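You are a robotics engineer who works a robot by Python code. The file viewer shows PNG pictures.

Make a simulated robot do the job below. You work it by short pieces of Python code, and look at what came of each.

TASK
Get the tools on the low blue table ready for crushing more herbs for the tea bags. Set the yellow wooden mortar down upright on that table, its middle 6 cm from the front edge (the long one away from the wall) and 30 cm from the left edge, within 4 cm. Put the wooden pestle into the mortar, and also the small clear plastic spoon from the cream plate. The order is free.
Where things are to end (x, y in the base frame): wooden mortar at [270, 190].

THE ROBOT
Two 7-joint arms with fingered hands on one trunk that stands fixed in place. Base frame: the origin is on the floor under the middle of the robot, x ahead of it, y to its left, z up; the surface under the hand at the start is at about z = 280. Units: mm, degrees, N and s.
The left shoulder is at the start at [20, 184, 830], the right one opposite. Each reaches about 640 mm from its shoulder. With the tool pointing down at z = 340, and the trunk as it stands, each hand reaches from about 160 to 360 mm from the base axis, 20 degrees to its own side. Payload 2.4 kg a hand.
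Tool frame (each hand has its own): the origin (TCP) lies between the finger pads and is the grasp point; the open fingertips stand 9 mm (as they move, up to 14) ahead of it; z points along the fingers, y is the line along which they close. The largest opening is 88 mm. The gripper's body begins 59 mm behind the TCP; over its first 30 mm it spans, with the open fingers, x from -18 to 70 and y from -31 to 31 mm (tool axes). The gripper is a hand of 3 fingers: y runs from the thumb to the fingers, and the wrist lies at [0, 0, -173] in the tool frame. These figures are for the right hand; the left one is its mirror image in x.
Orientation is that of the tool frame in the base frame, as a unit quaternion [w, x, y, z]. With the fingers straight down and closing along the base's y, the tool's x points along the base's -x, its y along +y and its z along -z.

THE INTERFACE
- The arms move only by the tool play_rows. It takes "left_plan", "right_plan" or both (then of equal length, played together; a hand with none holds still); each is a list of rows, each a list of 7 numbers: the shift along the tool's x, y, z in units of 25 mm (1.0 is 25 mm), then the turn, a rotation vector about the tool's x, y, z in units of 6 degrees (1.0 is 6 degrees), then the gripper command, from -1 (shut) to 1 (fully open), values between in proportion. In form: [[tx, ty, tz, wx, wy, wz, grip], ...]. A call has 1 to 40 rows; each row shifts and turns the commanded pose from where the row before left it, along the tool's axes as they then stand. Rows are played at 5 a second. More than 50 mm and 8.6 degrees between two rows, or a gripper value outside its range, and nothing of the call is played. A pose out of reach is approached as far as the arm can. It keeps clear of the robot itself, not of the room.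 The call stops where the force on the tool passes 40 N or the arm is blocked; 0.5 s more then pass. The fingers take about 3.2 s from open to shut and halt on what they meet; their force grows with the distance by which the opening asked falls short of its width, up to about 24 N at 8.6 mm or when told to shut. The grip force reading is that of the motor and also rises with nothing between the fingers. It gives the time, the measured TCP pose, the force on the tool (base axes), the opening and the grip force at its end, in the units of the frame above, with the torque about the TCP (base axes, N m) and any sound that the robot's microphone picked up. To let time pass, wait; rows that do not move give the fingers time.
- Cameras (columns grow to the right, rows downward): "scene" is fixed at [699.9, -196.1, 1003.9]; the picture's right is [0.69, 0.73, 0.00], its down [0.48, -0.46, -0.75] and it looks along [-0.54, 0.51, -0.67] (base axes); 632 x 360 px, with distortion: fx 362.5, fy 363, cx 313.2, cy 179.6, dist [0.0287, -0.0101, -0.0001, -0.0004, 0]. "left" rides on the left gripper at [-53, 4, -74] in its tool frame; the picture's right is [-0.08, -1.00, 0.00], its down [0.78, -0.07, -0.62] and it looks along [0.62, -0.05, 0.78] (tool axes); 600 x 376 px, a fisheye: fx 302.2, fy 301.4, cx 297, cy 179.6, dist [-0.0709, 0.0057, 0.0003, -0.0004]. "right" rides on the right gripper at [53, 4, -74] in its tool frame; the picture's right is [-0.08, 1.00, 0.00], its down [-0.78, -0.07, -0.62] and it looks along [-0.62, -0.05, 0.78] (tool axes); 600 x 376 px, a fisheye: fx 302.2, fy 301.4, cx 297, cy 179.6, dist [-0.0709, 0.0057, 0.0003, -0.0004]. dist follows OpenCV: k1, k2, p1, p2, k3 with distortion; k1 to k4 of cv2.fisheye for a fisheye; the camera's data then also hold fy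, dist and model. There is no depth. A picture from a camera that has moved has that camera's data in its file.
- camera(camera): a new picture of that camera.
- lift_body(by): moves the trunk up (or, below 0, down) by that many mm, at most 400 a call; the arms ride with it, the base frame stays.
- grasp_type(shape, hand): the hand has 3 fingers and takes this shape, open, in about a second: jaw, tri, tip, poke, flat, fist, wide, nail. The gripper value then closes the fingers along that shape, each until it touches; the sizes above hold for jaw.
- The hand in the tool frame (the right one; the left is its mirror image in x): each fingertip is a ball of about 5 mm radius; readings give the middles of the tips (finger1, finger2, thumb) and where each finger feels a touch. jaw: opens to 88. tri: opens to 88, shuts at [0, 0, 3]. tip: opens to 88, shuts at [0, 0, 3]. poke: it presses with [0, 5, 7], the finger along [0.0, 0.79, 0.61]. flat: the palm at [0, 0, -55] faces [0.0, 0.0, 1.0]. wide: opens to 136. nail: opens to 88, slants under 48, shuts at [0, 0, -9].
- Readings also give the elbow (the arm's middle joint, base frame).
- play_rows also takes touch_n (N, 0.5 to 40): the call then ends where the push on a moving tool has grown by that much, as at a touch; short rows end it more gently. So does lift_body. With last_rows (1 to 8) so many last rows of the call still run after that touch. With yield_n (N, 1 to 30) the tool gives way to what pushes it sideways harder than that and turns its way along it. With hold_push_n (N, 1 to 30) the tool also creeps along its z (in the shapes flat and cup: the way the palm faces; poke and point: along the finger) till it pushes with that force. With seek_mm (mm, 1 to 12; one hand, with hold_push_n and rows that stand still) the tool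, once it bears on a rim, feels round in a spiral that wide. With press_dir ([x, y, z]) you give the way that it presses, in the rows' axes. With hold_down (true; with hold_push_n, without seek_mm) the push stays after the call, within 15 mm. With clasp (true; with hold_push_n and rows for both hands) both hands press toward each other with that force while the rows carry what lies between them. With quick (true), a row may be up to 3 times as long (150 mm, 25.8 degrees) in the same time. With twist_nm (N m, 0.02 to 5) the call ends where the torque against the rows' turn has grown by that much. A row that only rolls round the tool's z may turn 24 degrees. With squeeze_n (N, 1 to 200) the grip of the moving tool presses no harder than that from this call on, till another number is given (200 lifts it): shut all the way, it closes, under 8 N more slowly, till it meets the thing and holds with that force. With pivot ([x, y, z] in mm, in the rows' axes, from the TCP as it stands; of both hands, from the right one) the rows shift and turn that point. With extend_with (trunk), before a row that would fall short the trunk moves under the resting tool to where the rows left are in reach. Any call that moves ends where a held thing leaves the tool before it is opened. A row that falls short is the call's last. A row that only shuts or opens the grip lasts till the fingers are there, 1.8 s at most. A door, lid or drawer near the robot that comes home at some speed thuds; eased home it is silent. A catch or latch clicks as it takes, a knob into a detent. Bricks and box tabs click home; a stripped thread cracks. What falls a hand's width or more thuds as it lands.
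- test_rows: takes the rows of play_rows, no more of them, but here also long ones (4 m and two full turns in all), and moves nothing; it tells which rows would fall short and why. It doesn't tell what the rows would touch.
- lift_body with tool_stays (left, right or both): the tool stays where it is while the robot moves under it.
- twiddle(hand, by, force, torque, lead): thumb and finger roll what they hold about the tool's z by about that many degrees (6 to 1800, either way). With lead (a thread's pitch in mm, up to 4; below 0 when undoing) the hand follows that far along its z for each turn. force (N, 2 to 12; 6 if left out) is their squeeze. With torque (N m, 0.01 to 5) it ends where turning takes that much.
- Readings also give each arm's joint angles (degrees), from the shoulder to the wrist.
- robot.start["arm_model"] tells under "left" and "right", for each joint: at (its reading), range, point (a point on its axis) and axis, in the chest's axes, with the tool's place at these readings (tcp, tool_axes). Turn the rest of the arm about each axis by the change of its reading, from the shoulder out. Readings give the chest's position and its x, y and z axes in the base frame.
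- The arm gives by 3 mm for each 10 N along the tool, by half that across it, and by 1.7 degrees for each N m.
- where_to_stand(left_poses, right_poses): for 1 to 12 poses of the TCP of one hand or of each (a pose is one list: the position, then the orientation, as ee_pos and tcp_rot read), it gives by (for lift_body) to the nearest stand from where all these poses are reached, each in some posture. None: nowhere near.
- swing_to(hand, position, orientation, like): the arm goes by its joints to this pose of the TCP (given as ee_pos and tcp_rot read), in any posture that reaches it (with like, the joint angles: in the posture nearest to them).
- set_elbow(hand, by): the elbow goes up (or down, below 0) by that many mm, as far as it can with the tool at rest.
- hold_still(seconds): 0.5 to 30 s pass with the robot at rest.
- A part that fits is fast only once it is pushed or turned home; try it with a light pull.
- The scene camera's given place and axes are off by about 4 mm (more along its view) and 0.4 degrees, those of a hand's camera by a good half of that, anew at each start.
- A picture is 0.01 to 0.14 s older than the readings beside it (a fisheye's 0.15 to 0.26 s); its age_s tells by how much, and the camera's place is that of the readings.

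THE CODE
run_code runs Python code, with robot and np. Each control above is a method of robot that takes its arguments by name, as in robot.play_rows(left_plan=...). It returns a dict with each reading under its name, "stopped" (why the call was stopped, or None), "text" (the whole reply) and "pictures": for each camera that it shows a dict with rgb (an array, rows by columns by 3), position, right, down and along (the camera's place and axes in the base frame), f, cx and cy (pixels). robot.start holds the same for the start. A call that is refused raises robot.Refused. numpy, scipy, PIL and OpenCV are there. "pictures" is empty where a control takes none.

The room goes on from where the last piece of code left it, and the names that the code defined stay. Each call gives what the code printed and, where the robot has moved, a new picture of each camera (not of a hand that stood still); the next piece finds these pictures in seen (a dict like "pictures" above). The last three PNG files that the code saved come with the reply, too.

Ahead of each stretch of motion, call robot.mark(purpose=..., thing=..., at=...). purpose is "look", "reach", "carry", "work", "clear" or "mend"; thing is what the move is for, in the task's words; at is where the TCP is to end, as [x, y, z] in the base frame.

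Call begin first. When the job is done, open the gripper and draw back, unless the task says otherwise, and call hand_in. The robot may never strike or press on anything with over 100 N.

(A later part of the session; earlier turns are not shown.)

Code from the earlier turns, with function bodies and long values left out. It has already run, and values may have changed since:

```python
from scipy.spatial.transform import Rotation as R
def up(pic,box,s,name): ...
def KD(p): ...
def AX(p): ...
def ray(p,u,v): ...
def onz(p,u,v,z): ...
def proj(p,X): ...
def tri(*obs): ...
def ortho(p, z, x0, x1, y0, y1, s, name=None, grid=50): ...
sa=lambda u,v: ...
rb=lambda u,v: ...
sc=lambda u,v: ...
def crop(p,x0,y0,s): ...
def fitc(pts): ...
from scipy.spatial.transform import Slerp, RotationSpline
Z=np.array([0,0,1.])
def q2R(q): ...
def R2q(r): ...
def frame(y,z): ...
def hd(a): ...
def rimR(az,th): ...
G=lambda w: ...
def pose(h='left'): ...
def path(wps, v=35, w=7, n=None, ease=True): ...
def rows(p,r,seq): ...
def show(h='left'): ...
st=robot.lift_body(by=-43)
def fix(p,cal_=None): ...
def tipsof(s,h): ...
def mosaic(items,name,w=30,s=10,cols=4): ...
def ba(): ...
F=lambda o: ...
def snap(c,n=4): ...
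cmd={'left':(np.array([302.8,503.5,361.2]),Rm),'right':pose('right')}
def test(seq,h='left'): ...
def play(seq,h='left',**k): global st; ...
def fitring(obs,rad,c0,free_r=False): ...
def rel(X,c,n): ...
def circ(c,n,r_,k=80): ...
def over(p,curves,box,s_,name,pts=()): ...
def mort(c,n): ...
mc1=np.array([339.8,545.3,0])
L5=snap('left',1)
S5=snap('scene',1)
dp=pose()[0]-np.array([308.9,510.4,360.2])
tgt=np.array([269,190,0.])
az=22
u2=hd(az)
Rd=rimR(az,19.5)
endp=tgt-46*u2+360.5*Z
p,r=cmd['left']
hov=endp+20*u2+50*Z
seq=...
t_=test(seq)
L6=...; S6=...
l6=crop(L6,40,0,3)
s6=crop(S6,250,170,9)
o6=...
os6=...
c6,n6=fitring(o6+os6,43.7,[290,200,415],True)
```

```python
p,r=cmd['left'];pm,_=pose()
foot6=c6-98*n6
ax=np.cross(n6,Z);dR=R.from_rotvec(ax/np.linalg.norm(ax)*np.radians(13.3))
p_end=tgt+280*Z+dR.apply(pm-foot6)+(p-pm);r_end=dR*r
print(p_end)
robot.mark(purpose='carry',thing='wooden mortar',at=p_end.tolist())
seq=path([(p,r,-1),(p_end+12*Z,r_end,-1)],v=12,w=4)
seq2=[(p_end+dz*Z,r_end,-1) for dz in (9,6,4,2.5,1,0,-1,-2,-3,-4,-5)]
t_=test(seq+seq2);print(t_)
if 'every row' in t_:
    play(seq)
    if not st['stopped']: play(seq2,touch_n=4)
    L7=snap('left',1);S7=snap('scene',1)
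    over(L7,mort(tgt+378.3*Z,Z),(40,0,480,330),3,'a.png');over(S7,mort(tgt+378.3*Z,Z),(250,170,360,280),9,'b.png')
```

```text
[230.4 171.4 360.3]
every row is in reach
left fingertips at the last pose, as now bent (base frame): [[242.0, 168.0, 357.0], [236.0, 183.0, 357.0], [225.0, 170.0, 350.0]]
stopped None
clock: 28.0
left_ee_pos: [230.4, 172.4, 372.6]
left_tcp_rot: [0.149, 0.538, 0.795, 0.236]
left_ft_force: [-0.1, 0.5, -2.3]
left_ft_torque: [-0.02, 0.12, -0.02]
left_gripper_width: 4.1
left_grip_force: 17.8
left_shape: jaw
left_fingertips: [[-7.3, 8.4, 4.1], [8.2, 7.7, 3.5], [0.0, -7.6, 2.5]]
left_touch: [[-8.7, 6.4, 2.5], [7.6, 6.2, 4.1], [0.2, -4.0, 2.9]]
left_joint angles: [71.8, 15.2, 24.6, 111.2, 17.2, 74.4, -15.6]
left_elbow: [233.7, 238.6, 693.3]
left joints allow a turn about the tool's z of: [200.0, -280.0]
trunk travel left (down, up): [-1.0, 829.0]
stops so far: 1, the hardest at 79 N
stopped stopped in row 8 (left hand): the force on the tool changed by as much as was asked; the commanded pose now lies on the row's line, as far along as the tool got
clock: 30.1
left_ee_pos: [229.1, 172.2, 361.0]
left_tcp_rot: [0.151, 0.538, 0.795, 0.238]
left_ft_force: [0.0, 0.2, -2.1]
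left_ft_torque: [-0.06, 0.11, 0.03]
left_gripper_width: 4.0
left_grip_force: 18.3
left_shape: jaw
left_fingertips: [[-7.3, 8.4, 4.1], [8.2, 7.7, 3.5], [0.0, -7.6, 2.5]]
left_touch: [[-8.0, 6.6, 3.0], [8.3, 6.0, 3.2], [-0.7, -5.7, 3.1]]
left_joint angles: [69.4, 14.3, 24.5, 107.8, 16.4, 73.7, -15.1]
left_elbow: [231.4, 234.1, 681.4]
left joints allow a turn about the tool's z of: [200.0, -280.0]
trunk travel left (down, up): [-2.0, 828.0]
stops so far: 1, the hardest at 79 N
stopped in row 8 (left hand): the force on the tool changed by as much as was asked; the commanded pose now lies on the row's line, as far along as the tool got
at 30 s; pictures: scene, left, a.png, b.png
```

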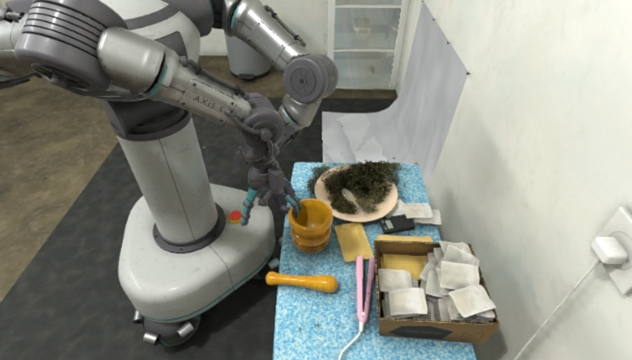

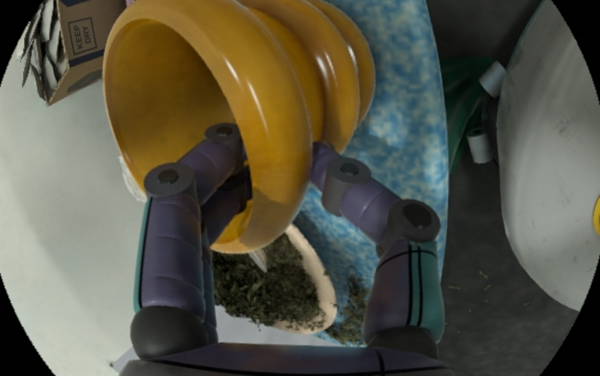

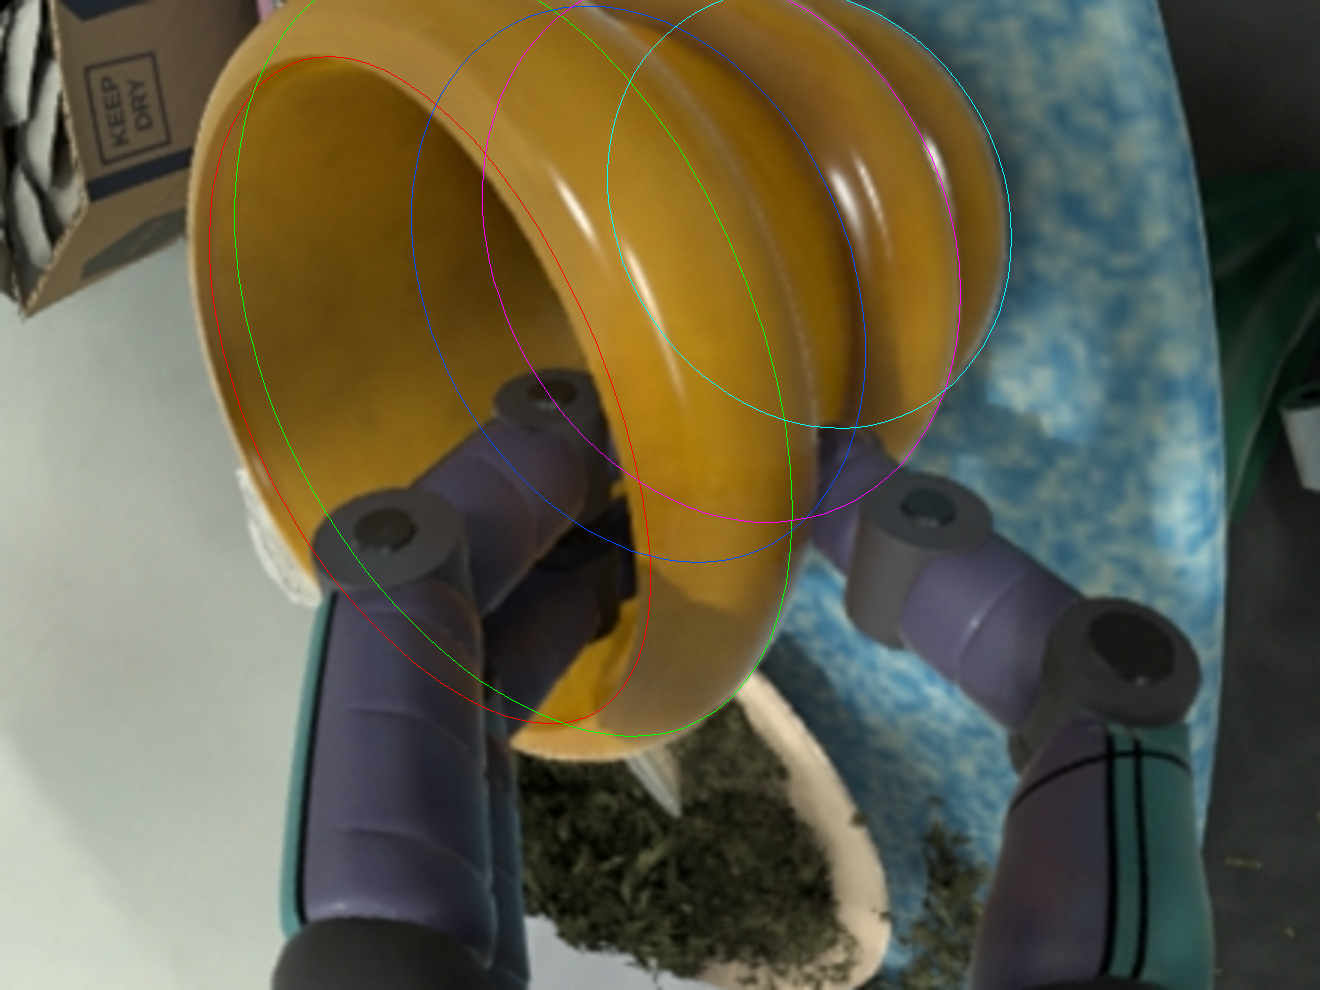

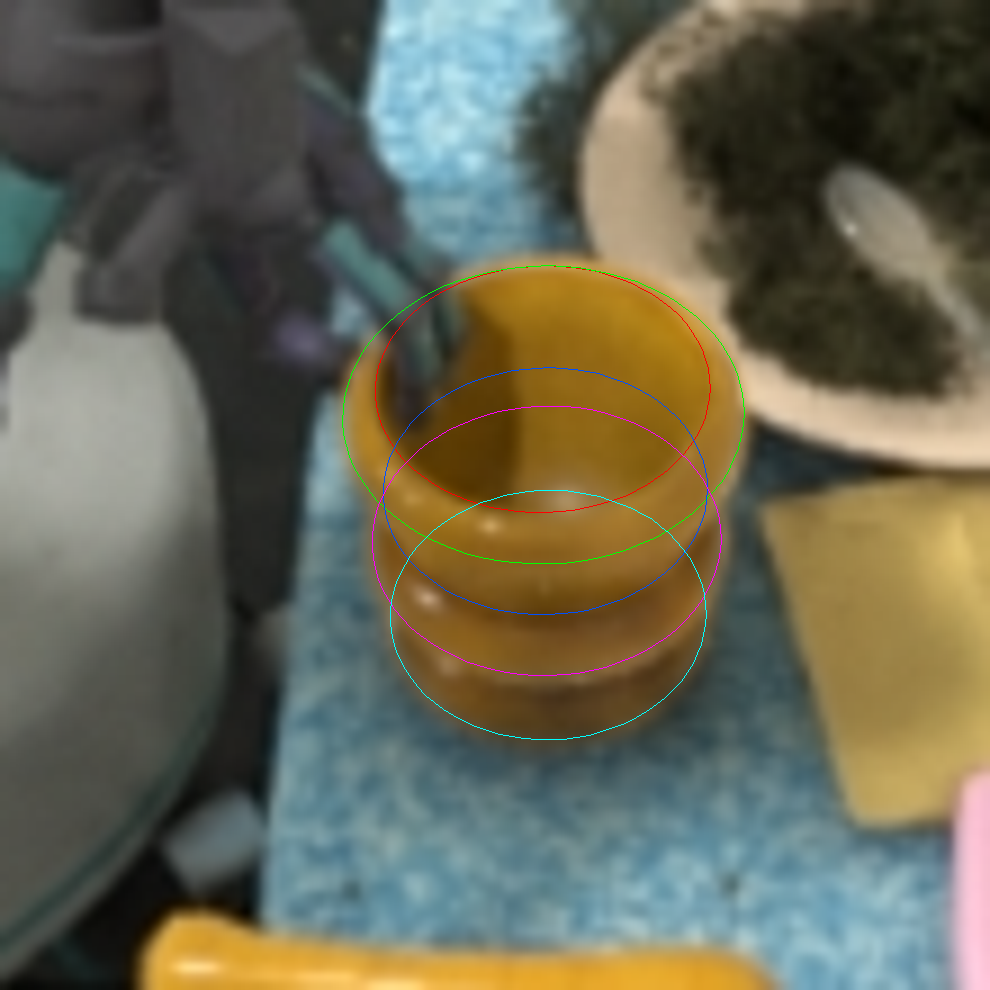

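```python
cmd['left']=(np.array([p_end[0],p_end[1],361.0]),r_end)
p,r=cmd['left']
robot.mark(purpose='clear',thing='wooden mortar',at=(p+55*Z).tolist())
play([(p-0.8*Z,r,G(8)),(p-0.8*Z,r,G(16)),(p-0.8*Z,r,G(38))])
S8=snap('scene');R8=snap('right')
up(S8,(260,260,350,305),14,'a.png');up(R8,(275,0,405,115),9,'b.png')
```

```text
stopped None
clock: 32.1
left_ee_pos: [229.5, 173.4, 360.0]
left_tcp_rot: [0.149, 0.538, 0.795, 0.239]
left_ft_force: [-0.1, -0.1, 0.4]
left_mean force: [0.15, 0.11, 0.0]
left_ft_torque: [0.04, 0.02, -0.01]
left_gripper_width: 37.9
left_grip_force: 0.1
left_shape: jaw
left_fingertips: [[-8.2, 24.5, 2.1], [7.4, 24.2, 5.0], [0.0, -24.3, 3.5]]
left_joint angles: [69.2, 14.2, 24.4, 107.4, 16.8, 73.4, -15.4]
left_elbow: [229.0, 232.2, 682.9]
left joints allow a turn about the tool's z of: [190.0, -280.0]
trunk travel left (down, up): [-2.0, 828.0]
stops so far: 1, the hardest at 79 N
at 32 s; pictures: scene, left, a.png, b.png
```

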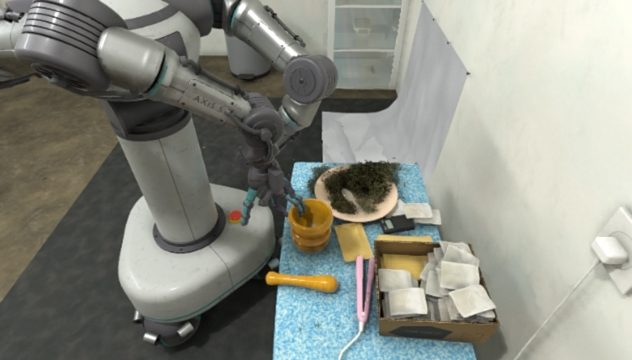

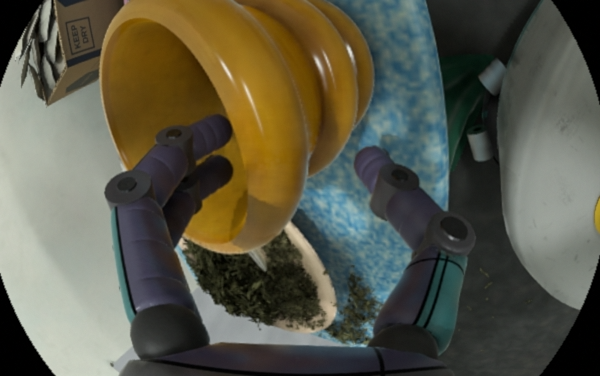

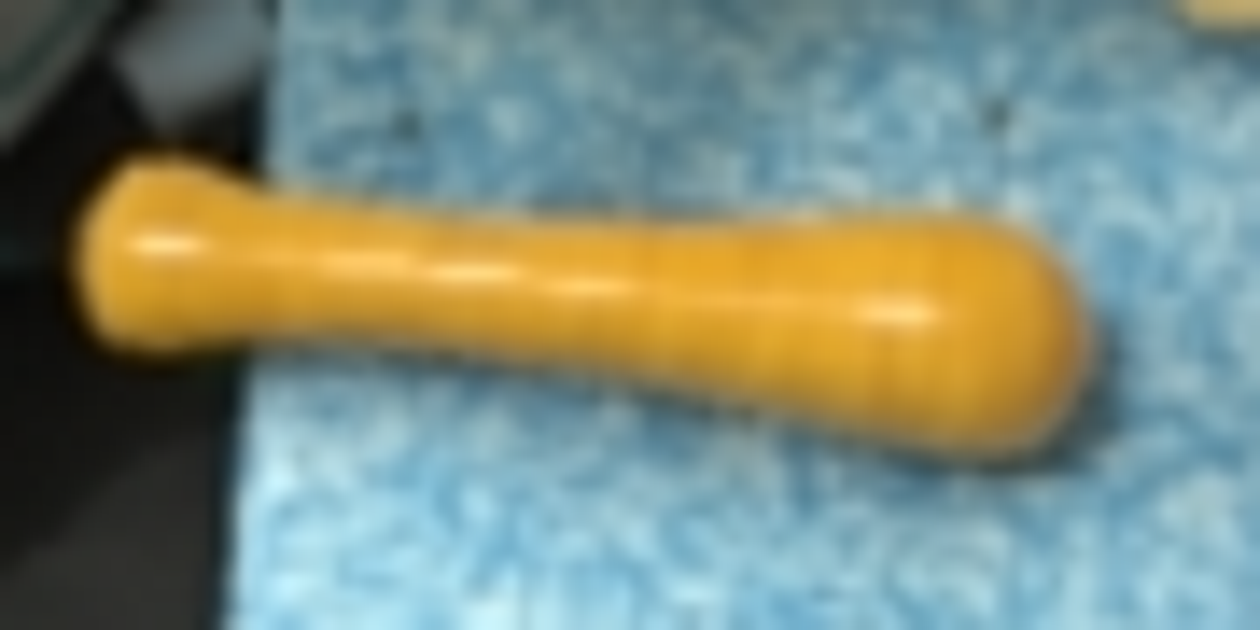

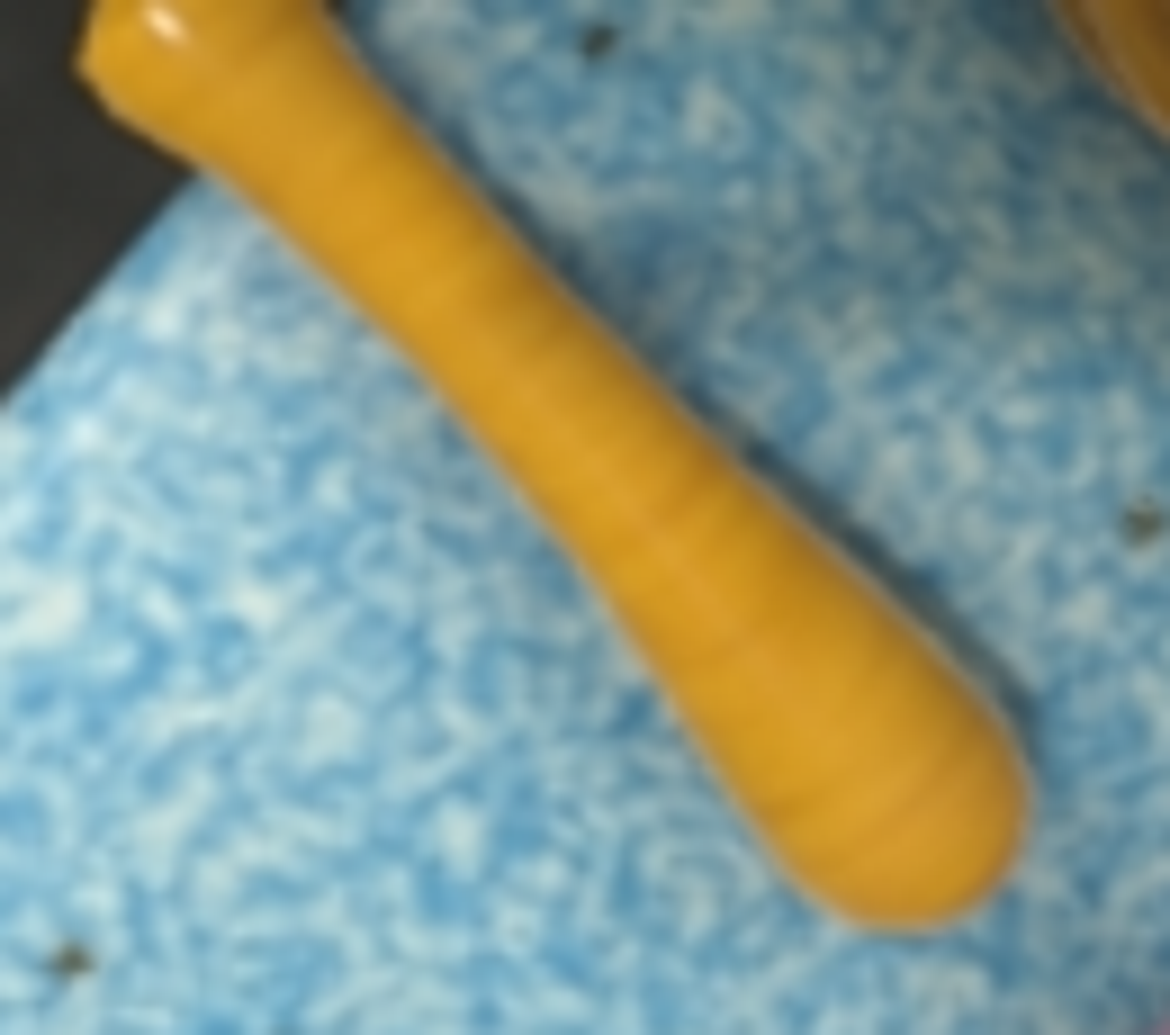

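```python
s8,r8=crop(S8,260,260,14),crop(R8,275,0,9)
head,e=tri(F(s8(962,336)),F(r8(895,797)));print('head',head,e)
def plane(o1,o2):
    o,d1=ray(*F(o1));_,d2=ray(*F(o2));n=np.cross(d1,d2);return o,n/np.linalg.norm(n)
def hit(ob,pl_):
    o,d=ray(*F(ob));return o+d*((pl_[0]-o)@pl_[1])/(d@pl_[1])
plS=plane(s8(300,264),s8(962,336));plR=plane(r8(275,100),r8(895,797))
def dist(ob,X):
    o,d=ray(*F(ob));return np.linalg.norm(np.cross(X-o,d))
for x,y0,y1 in [(75,240,240),(160,153,352),(260,188,340),(350,200,338),(450,213,350),(550,221,368),(650,223,390),(750,220,415),(850,214,438),(950,213,456),(1090,350,350)]:
    X=hit(s8(x,264+(x-300)*72/662),plR);print(x,X,'from head c',np.linalg.norm(X-head).round(0),'dia',(dist(s8(x,y0),X)+dist(s8(x,y1),X)).round(1))
up(S8,(330,180,380,230),20,'a.png');up(R8,(495,0,555,60),16,'b.png');up(L5,(540,20,600,150),8,'c.png')
```

```text
head [397.  125.6 296.6] [0.7, 0.7]
75 [282.2  36.9 289.5] from head c 145.0 dia 0.1
160 [293.4  45.6 290. ] from head c 131.0 dia 30.9
260 [306.5  55.8 290.6] from head c 115.0 dia 23.5
350 [318.2  64.9 291.2] from head c 100.0 dia 21.3
450 [331.1  74.9 291.8] from head c 83.0 dia 21.0
550 [344.   84.9 292.4] from head c 67.0 dia 22.5
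650 [356.8  94.9 293.1] from head c 51.0 dia 25.5
750 [369.6 104.8 293.7] from head c 35.0 dia 29.6
850 [382.2 114.6 294.4] from head c 19.0 dia 33.9
950 [394.8 124.4 295. ] from head c 3.0 dia 36.7
1090 [412.3 137.9 296. ] from head c 20.0 dia 0.0
at 32 s; pictures: a.png, b.png, c.png
```

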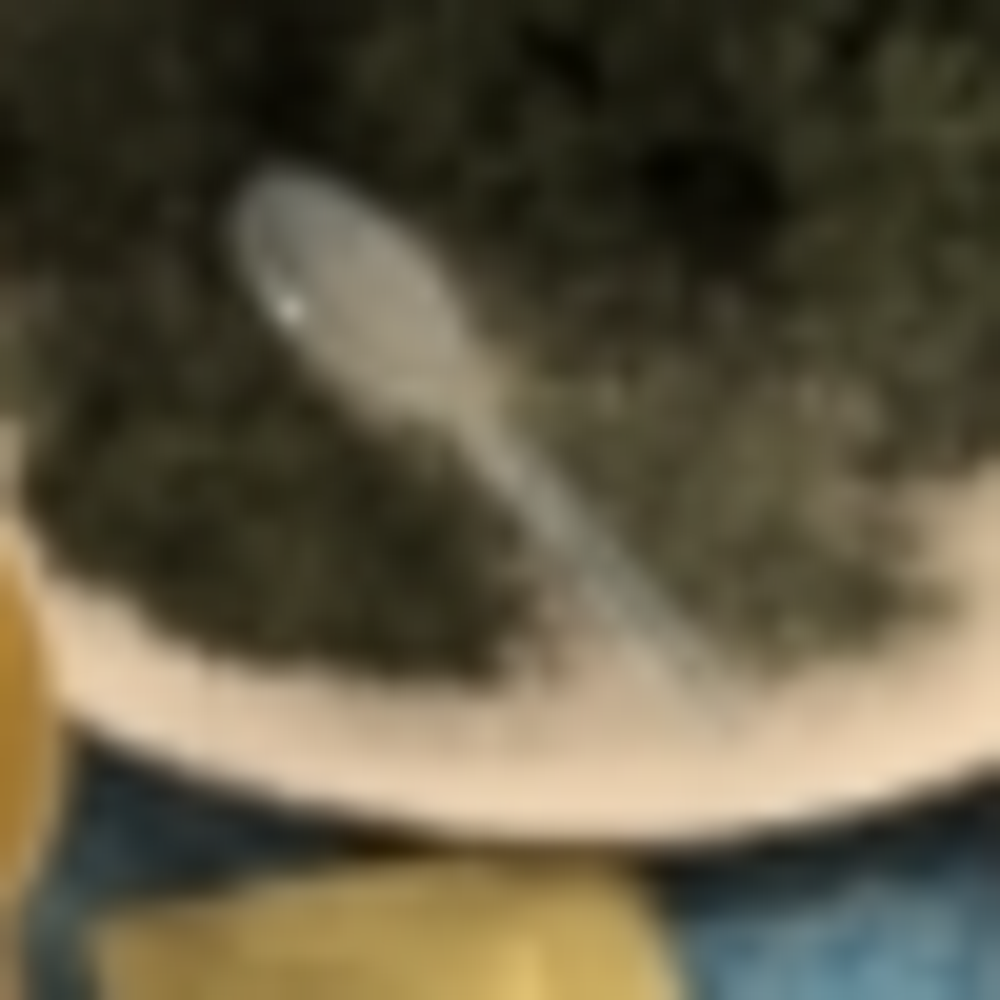

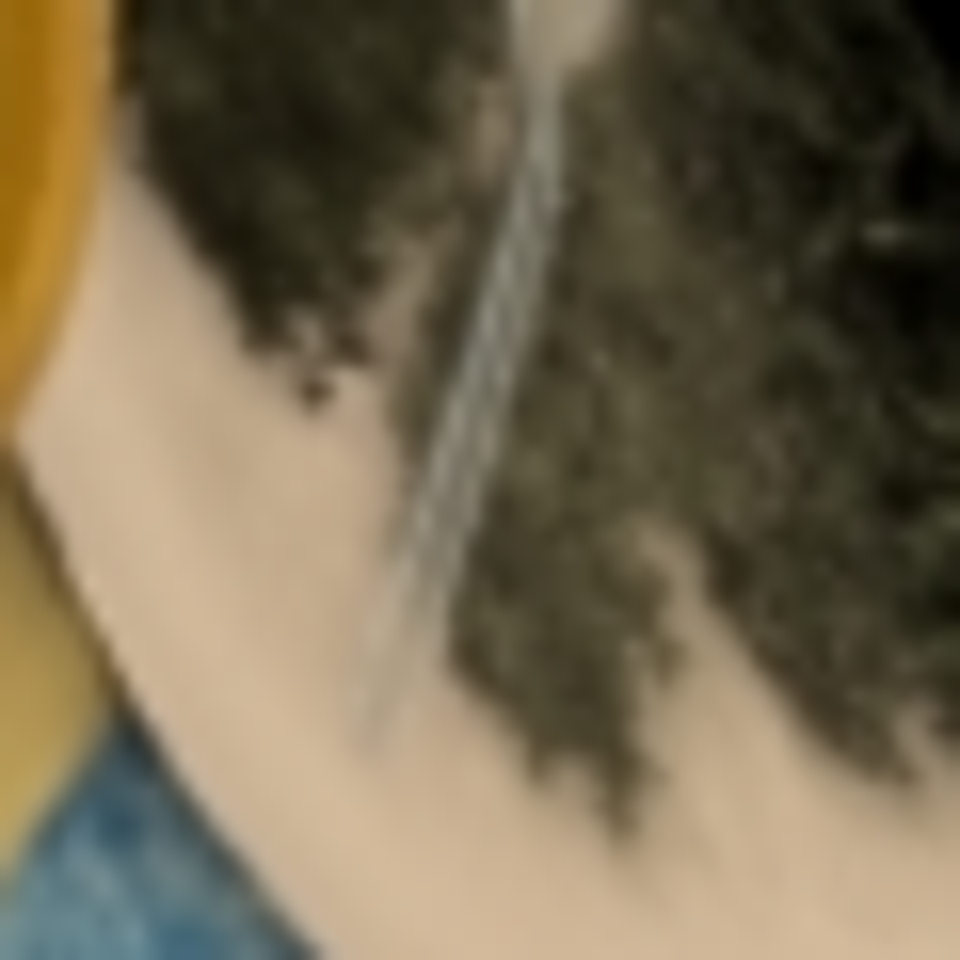

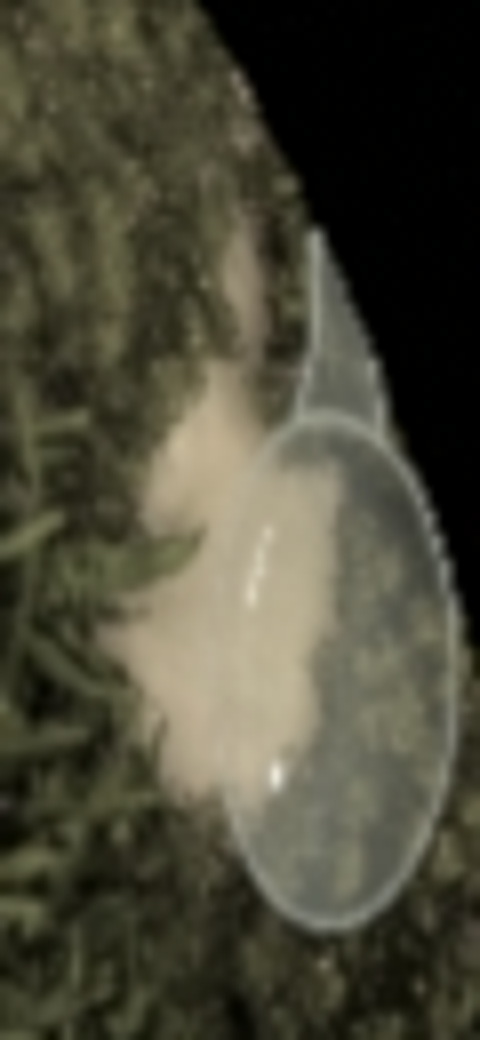

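```python
Hc=np.array([397,125.8,297.3]);pa=np.array([397-306.5,125.8-55.8,297.3-291]);pa/=np.linalg.norm(pa)
paz=np.degrees(np.arctan2(pa[1],pa[0]));print(paz)
def tiltR(az_,th):
    t=np.radians(th);return frame(np.cross(Z,hd(az_)),np.sin(t)*hd(az_)-np.cos(t)*Z)
Rp=tiltR(paz,28);zp=Rp.apply(Z)
Gp=Hc-92*pa-3.5*zp;print(Gp)
p,r=cmd['left']
prep=Gp+55*Z-15*hd(paz)
sl=Slerp([0,1],R.concatenate([r,Rp]))
seqA=path([(p,r,G(38)),(p+28*Z-2*u2,r,G(40)),(p+58*Z+np.array([0,-14,0]),sl(.1),G(44)),(np.array([268,88,412.]),sl(.65),G(48)),(prep,Rp,G(48))],v=25,w=7.5)
pr,rr=pose('right');cmd['right']=(pr,rr)
seqR=path([(pr,rr,1),(np.array([330,-110,590.]),rr,1)],n=10);seqR+= [seqR[-1]]*(len(seqA)-10)
print(len(seqA),np.abs(np.linalg.norm(np.array(rows(p,r,seqA))[:,3:6],axis=1)).max()*6)
seqB=path([(prep,Rp,0),(Gp,Rp,0)],n=3)
Rpl=tiltR(90,-32);plc=tgt+np.array([0,-46,406.])
seqC=path([(Gp,Rp,0),(Gp+60*Z,Rp,0),(np.array([300,100,470.]),tiltR(65,-5),0),(plc+85*Z,Rpl,0),(plc,Rpl,0)],n=14,ease=False)
allL=seqA+seqB+seqC;allR=seqR+[seqR[-1]]*(len(allL)-len(seqR))
print(robot.test_rows(left_plan=rows(p,r,allL),right_plan=rows(pr,rr,allR))['text'])
for P_,R_,g in seqA:
    w=(g+1)*22+5.5;T=P_+R_.apply([[-8,w,3],[8,w,3],[0,-w,3],[0,48,-22],[0,-48,-22],[-60,4,-70]]);print(P_,rel(T,tgt+378.3*Z,Z).round(0).tolist())
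```

```text
37.721258279609486
[323.   68.6 295.3]
18 6.999411991150472
every row is in reach
left fingertips at the last pose, as now bent (base frame): [[244.0, 150.0, 399.0], [244.0, 136.0, 407.0], [293.0, 143.0, 403.0]]
right fingertips at the last pose, as now bent (base frame): [[321.0, -61.0, 586.0], [337.0, -61.0, 586.0], [329.0, -160.0, 587.0]]
[229.6 171.3 368.7] [[24.0, 1.0], [22.0, 1.0], [63.0, -26.0], [15.0, 35.0], [96.0, -17.0], [101.0, 50.0]]
[228.6 170.8 384.8] [[24.0, 18.0], [22.0, 18.0], [64.0, -10.0], [17.0, 51.0], [97.0, -1.0], [102.0, 66.0]]
[229.3 164.3 409.7] [[26.0, 44.0], [23.0, 43.0], [68.0, 14.0], [19.0, 76.0], [99.0, 24.0], [103.0, 94.0]]
[231.1 154.2 418.2] [[31.0, 53.0], [26.0, 51.0], [74.0, 23.0], [23.0, 84.0], [104.0, 33.0], [107.0, 106.0]]
[233.7 145.3 418. ] [[35.0, 53.0], [31.0, 51.0], [79.0, 23.0], [27.0, 83.0], [109.0, 33.0], [109.0, 109.0]]
[237.1 136.2 417.7] [[40.0, 53.0], [36.0, 50.0], [85.0, 23.0], [32.0, 82.0], [114.0, 34.0], [112.0, 112.0]]
[241.3 127.1 417.2] [[46.0, 52.0], [41.0, 48.0], [92.0, 23.0], [36.0, 80.0], [121.0, 34.0], [114.0, 114.0]]
[246.1 118.2 416.5] [[52.0, 51.0], [47.0, 46.0], [100.0, 23.0], [42.0, 78.0], [127.0, 35.0], [117.0, 117.0]]
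[251.4 109.5 415.6] [[57.0, 49.0], [54.0, 44.0], [107.0, 23.0], [47.0, 76.0], [135.0, 36.0], [119.0, 118.0]]
[257.1 101.3 414.5] [[63.0, 47.0], [61.0, 41.0], [115.0, 23.0], [53.0, 73.0], [142.0, 37.0], [121.0, 120.0]]
[263.   93.8 413.2] [[69.0, 45.0], [67.0, 39.0], [123.0, 23.0], [59.0, 69.0], [149.0, 38.0], [123.0, 120.0]]
[269.   86.9 411.7] [[74.0, 42.0], [74.0, 36.0], [130.0, 23.0], [65.0, 66.0], [155.0, 39.0], [124.0, 120.0]]
[275.8  80.6 406.3] [[80.0, 36.0], [81.0, 28.0], [137.0, 19.0], [71.0, 58.0], [162.0, 36.0], [125.0, 117.0]]
[283.5  74.7 396.3] [[86.0, 24.0], [89.0, 17.0], [144.0, 10.0], [78.0, 45.0], [168.0, 29.0], [125.0, 107.0]]
[292.   69.3 382.9] [[93.0, 9.0], [96.0, 2.0], [151.0, -1.0], [84.0, 29.0], [174.0, 18.0], [126.0, 95.0]]
[301.1  64.2 367.4] [[99.0, -8.0], [104.0, -16.0], [158.0, -15.0], [91.0, 11.0], [180.0, 6.0], [127.0, 79.0]]
[307.8  61.  356. ] [[104.0, -21.0], [110.0, -28.0], [163.0, -26.0], [96.0, -2.0], [184.0, -4.0], [128.0, 68.0]]
[311.2  59.4 350.3] [[107.0, -27.0], [112.0, -34.0], [165.0, -31.0], [99.0, -9.0], [186.0, -9.0], [128.0, 62.0]]
at 35 s; pictures: scene
```

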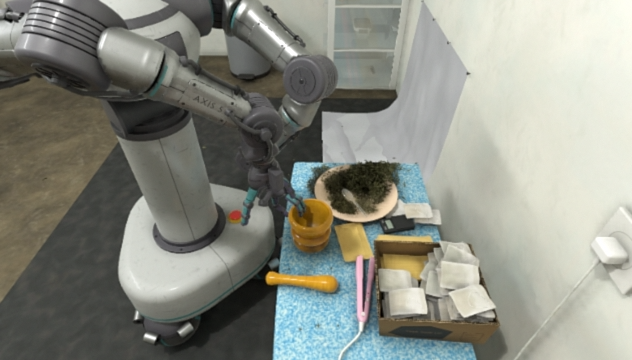

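```python
p,r=cmd['left']
seqA=path([(p,r,G(42)),(p+22*Z-6*u2,r,G(46)),(p+58*Z+np.array([-3,-14,0]),sl(.1),G(48)),(np.array([268,88,412.]),sl(.65),G(48)),(prep,Rp,G(48))],n=18,v=20,w=7.5)
rl,rrr=rows(p,r,seqA),rows(pr,rr,seqR)
print(np.linalg.norm(np.array(rl)[:,3:6],axis=1).max()*6)
robot.mark(purpose='reach',thing='wooden pestle',at=Gp.tolist())
st=robot.play_rows(left_plan=rl,right_plan=rrr);print(st['text'])
if not st['stopped']: cmd['left']=seqA[-1][:2];cmd['right']=seqR[-1][:2]
L9=snap('left',1);S9=snap('scene',2)
def pest(H,a_): return [np.array([H+19*a_,H-145*a_]),circ(H,a_,18.3),circ(H-92*a_,a_,10.5),circ(H-131*a_,a_,15)]
over(L9,pest(Hc,pa),(100,0,500,300),3,'a.png');over(S9,mort(tgt+378.3*Z,Z),(220,170,360,310),7,'b.png')
```

```text
7.243924234469176
clock: 39.4
left_ee_pos: [310.0, 60.3, 350.5]
left_tcp_rot: [0.228, -0.314, 0.919, 0.076]
left_ft_force: [-0.7, 1.1, -0.1]
left_ft_torque: [-0.03, 0.0, -0.01]
left_gripper_width: 46.8
left_grip_force: 0.0
left_shape: jaw
left_fingertips: [[-7.5, 28.4, 2.9], [7.5, 29.3, 3.5], [0.0, -30.2, 2.6]]
left_joint angles: [51.4, 6.3, 68.5, 71.4, 31.0, 74.3, 40.8]
left_elbow: [203.5, 186.5, 629.4]
right_ee_pos: [330.0, -109.6, 592.1]
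right_tcp_rot: [0.0, -0.002, 1.0, 0.0]
right_ft_force: [0.1, 0.1, -0.1]
right_ft_torque: [0.0, 0.0, 0.03]
right_gripper_width: 88.1
right_grip_force: 0.0
right_shape: jaw
right_fingertips: [[8.7, 48.5, 4.1], [-7.3, 49.1, 3.4], [-0.3, -50.5, 3.0]]
right_joint angles: [125.0, 17.9, 36.0, 105.9, -59.3, -46.5, -31.1]
right_elbow: [222.3, -242.8, 904.7]
left joints allow a turn about the tool's z of: [240.0, -180.0]
right joints allow a turn about the tool's z of: [270.0, -150.0]
trunk travel left (down, up): [-2.0, 828.0]
chest position: [-0.5, 1.4, 790.5]
chest axes: [[1.0, 0.0, -0.0003], [0.0, 1.0, 0.0], [0.0003, 0.0, 1.0]]
stops so far: 1, the hardest at 79 N
at 39 s; pictures: scene, right, left, a.png, b.png
```

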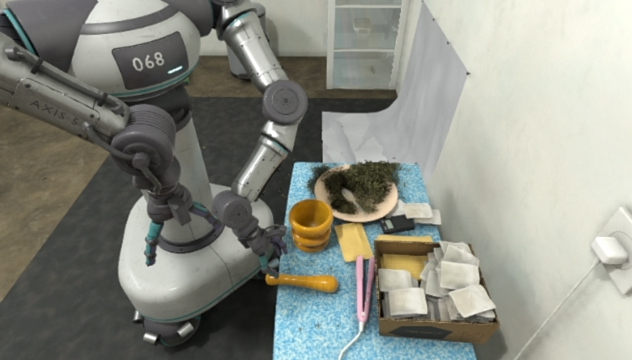

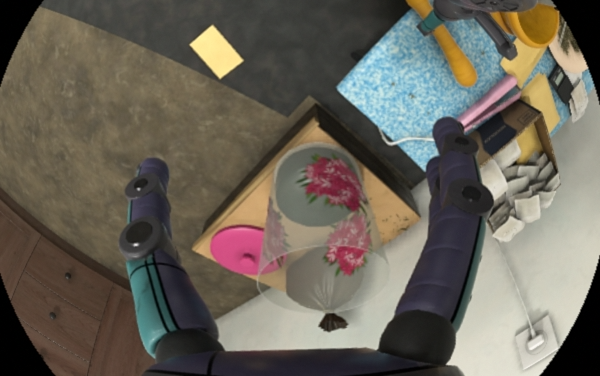

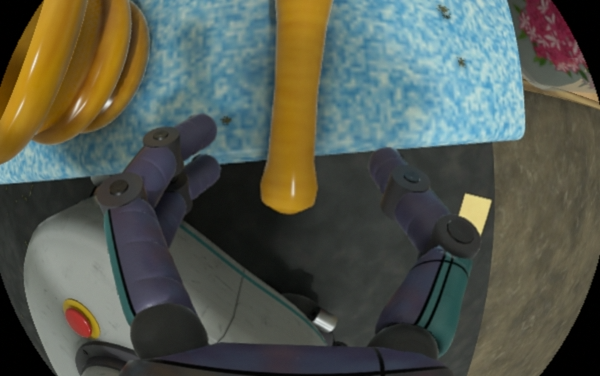

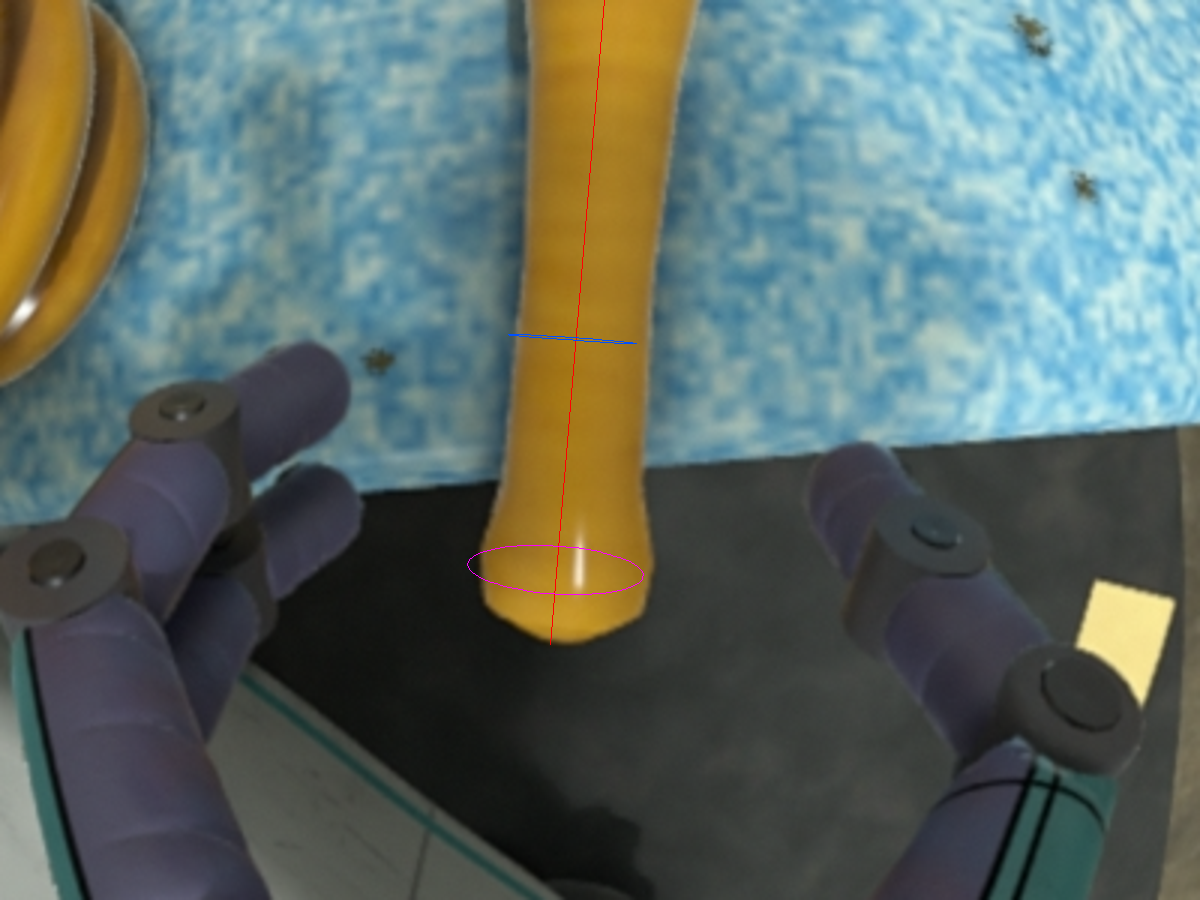

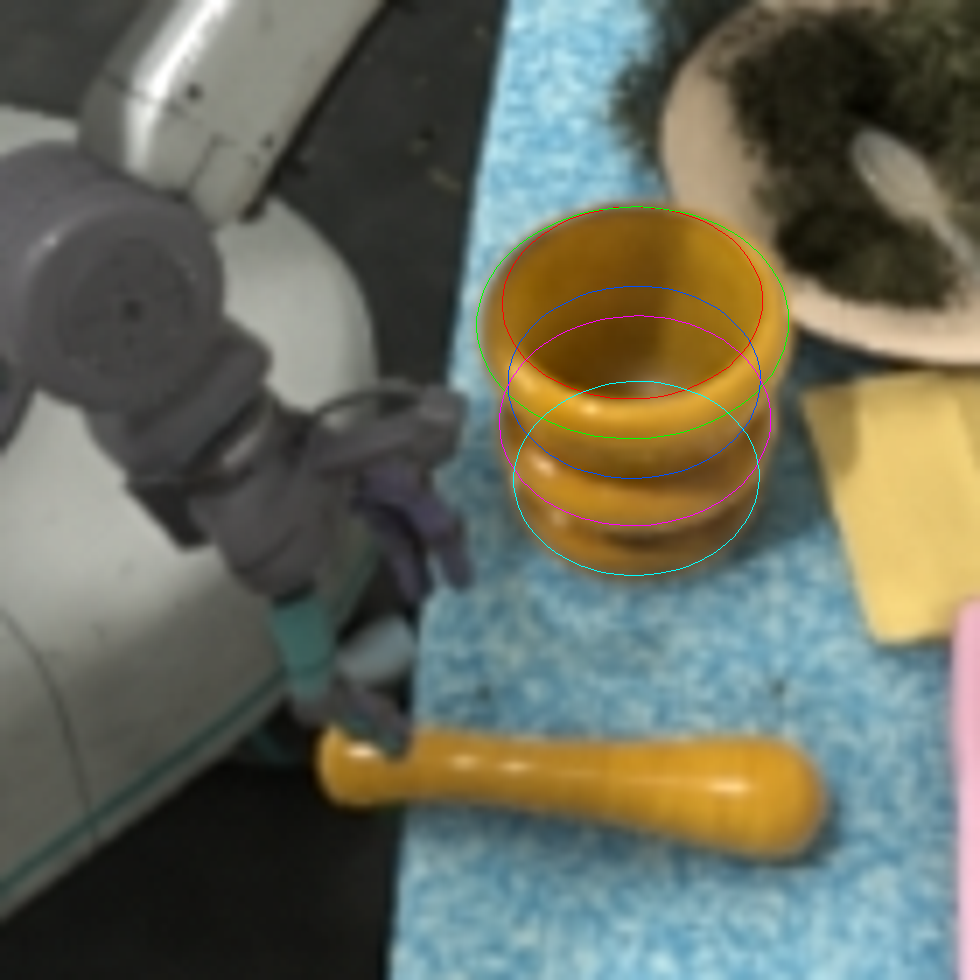

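```python
Gp2=Gp-2*Rp.apply([0,1,0])
robot.mark(purpose='reach',thing='wooden pestle',at=Gp2.tolist())
p,r=cmd['left']
play(path([(p,r,G(48)),(Gp2,Rp,G(36))],v=13))
if not st['stopped']:
    play([(Gp2,Rp,-1)]*2,squeeze_n=6)
    L10=snap('left',1);over(L10,pest(Hc,pa),(100,0,500,300),3,'a.png')
```

```text
stopped None
clock: 41.7
left_ee_pos: [322.7, 67.6, 295.4]
left_tcp_rot: [0.228, -0.314, 0.919, 0.077]
left_ft_force: [-0.7, -1.2, 0.0]
left_ft_torque: [0.0, -0.01, -0.02]
left_gripper_width: 36.0
left_grip_force: 0.1
left_shape: jaw
left_fingertips: [[-7.4, 23.0, 3.3], [8.3, 23.2, 3.6], [0.8, -23.2, 2.2]]
left_joint angles: [43.1, -3.7, 67.1, 41.2, 31.5, 57.2, 33.9]
left_elbow: [177.7, 143.5, 606.7]
left joints allow a turn about the tool's z of: [220.0, -170.0]
trunk travel left (down, up): [-2.0, 828.0]
stops so far: 1, the hardest at 79 N
stopped None
clock: 43.5
left_ee_pos: [322.8, 67.7, 295.4]
left_tcp_rot: [0.228, -0.314, 0.919, 0.076]
left_ft_force: [0.1, -0.3, 0.8]
left_mean force: [0.06, -0.07, 0.16]
left_ft_torque: [0.0, 0.0, 0.01]
left_gripper_width: 18.8
left_grip_force: 5.9
left_shape: jaw
left_fingertips: [[-8.1, 13.8, 3.6], [7.6, 13.1, 3.1], [0.1, -15.4, 1.2]]
left_touch: [[-7.3, 9.8, 3.9], [6.7, 9.5, 3.3], [0.3, -11.9, 2.8]]
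left_joint angles: [43.1, -3.7, 67.1, 41.2, 31.5, 57.2, 34.0]
left_elbow: [177.7, 143.5, 606.7]
left joints allow a turn about the tool's z of: [220.0, -170.0]
trunk travel left (down, up): [-2.0, 828.0]
stops so far: 1, the hardest at 79 N
at 44 s; pictures: scene, left, a.png
```

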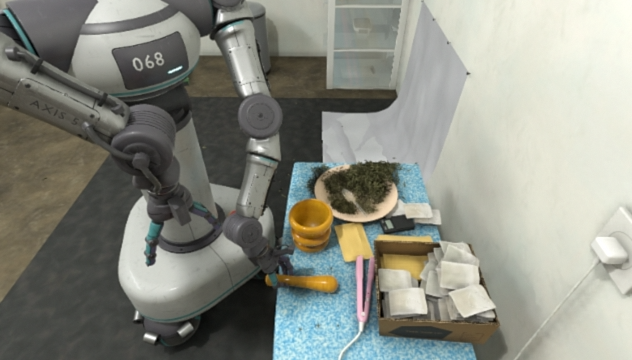

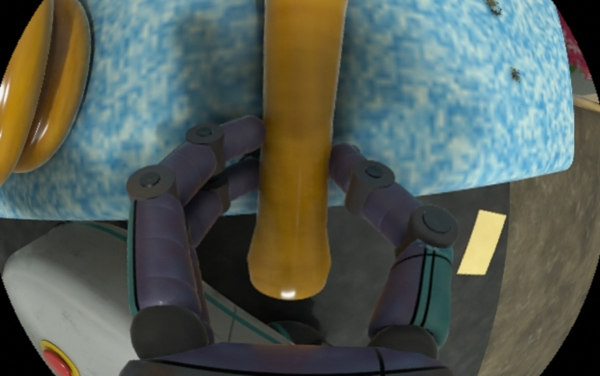

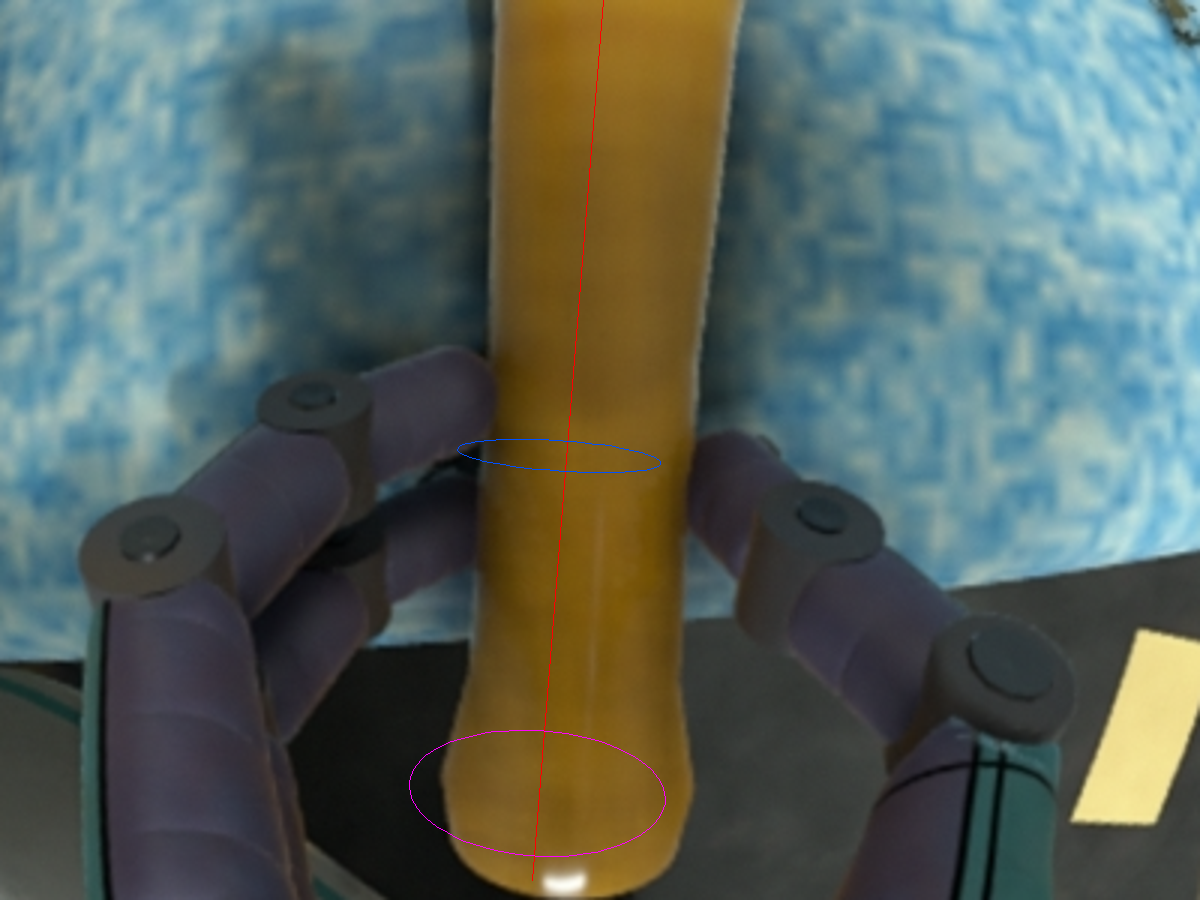

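```python
robot.mark(purpose='carry',thing='wooden pestle',at=plc.tolist())
p,r=cmd['left']
w1=np.array([315,80,420.]);Rw1=tiltR(48,5)
seq=[(p,r,-1)]+path([(p,r,-1),(p+25*Z,r,-1),(w1,Rw1,-1)],v=18)
t_=test(seq);print(t_)
if 'every row' in t_:
    play(seq,squeeze_n=14)
    L11=snap('left',1);S11=snap('scene',2);R11=snap('right',1)
    pm,rm=pose();D=rm*Rp.inv();g0=np.array([322.8,67.7,295.4])
    H11=pm+D.apply(Hc-g0);a11=D.apply(pa)
    over(L11,pest(H11,a11),(100,0,500,376),2,'a.png');over(S11,pest(H11,a11),(240,180,360,300),8,'b.png')
```

```text
every row is in reach
left fingertips at the last pose, as now bent (base frame): [[309.0, 96.0, 418.0], [299.0, 83.0, 415.0], [325.0, 70.0, 418.0]]
stopped None
clock: 45.9
left_ee_pos: [313.7, 79.4, 419.6]
left_tcp_rot: [0.038, -0.405, 0.913, 0.018]
left_ft_force: [0.1, 0.7, -0.6]
left_ft_torque: [0.01, 0.0, 0.05]
left_gripper_width: 15.9
left_grip_force: 13.9
left_shape: jaw
left_fingertips: [[-8.1, 9.3, 1.5], [8.3, 13.2, 4.1], [-0.2, -13.1, 2.8]]
left_touch: [[-4.5, 8.4, 6.2], [7.6, 10.7, 2.9], [1.0, -10.5, 2.9]]
left_joint angles: [60.0, 23.5, 83.1, 88.4, 57.3, 74.3, 30.5]
left_elbow: [217.1, 256.2, 670.5]
left joints allow a turn about the tool's z of: [210.0, -180.0]
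trunk travel left (down, up): [-2.0, 828.0]
stops so far: 1, the hardest at 79 N
at 46 s; pictures: scene, left, a.png, b.png
```

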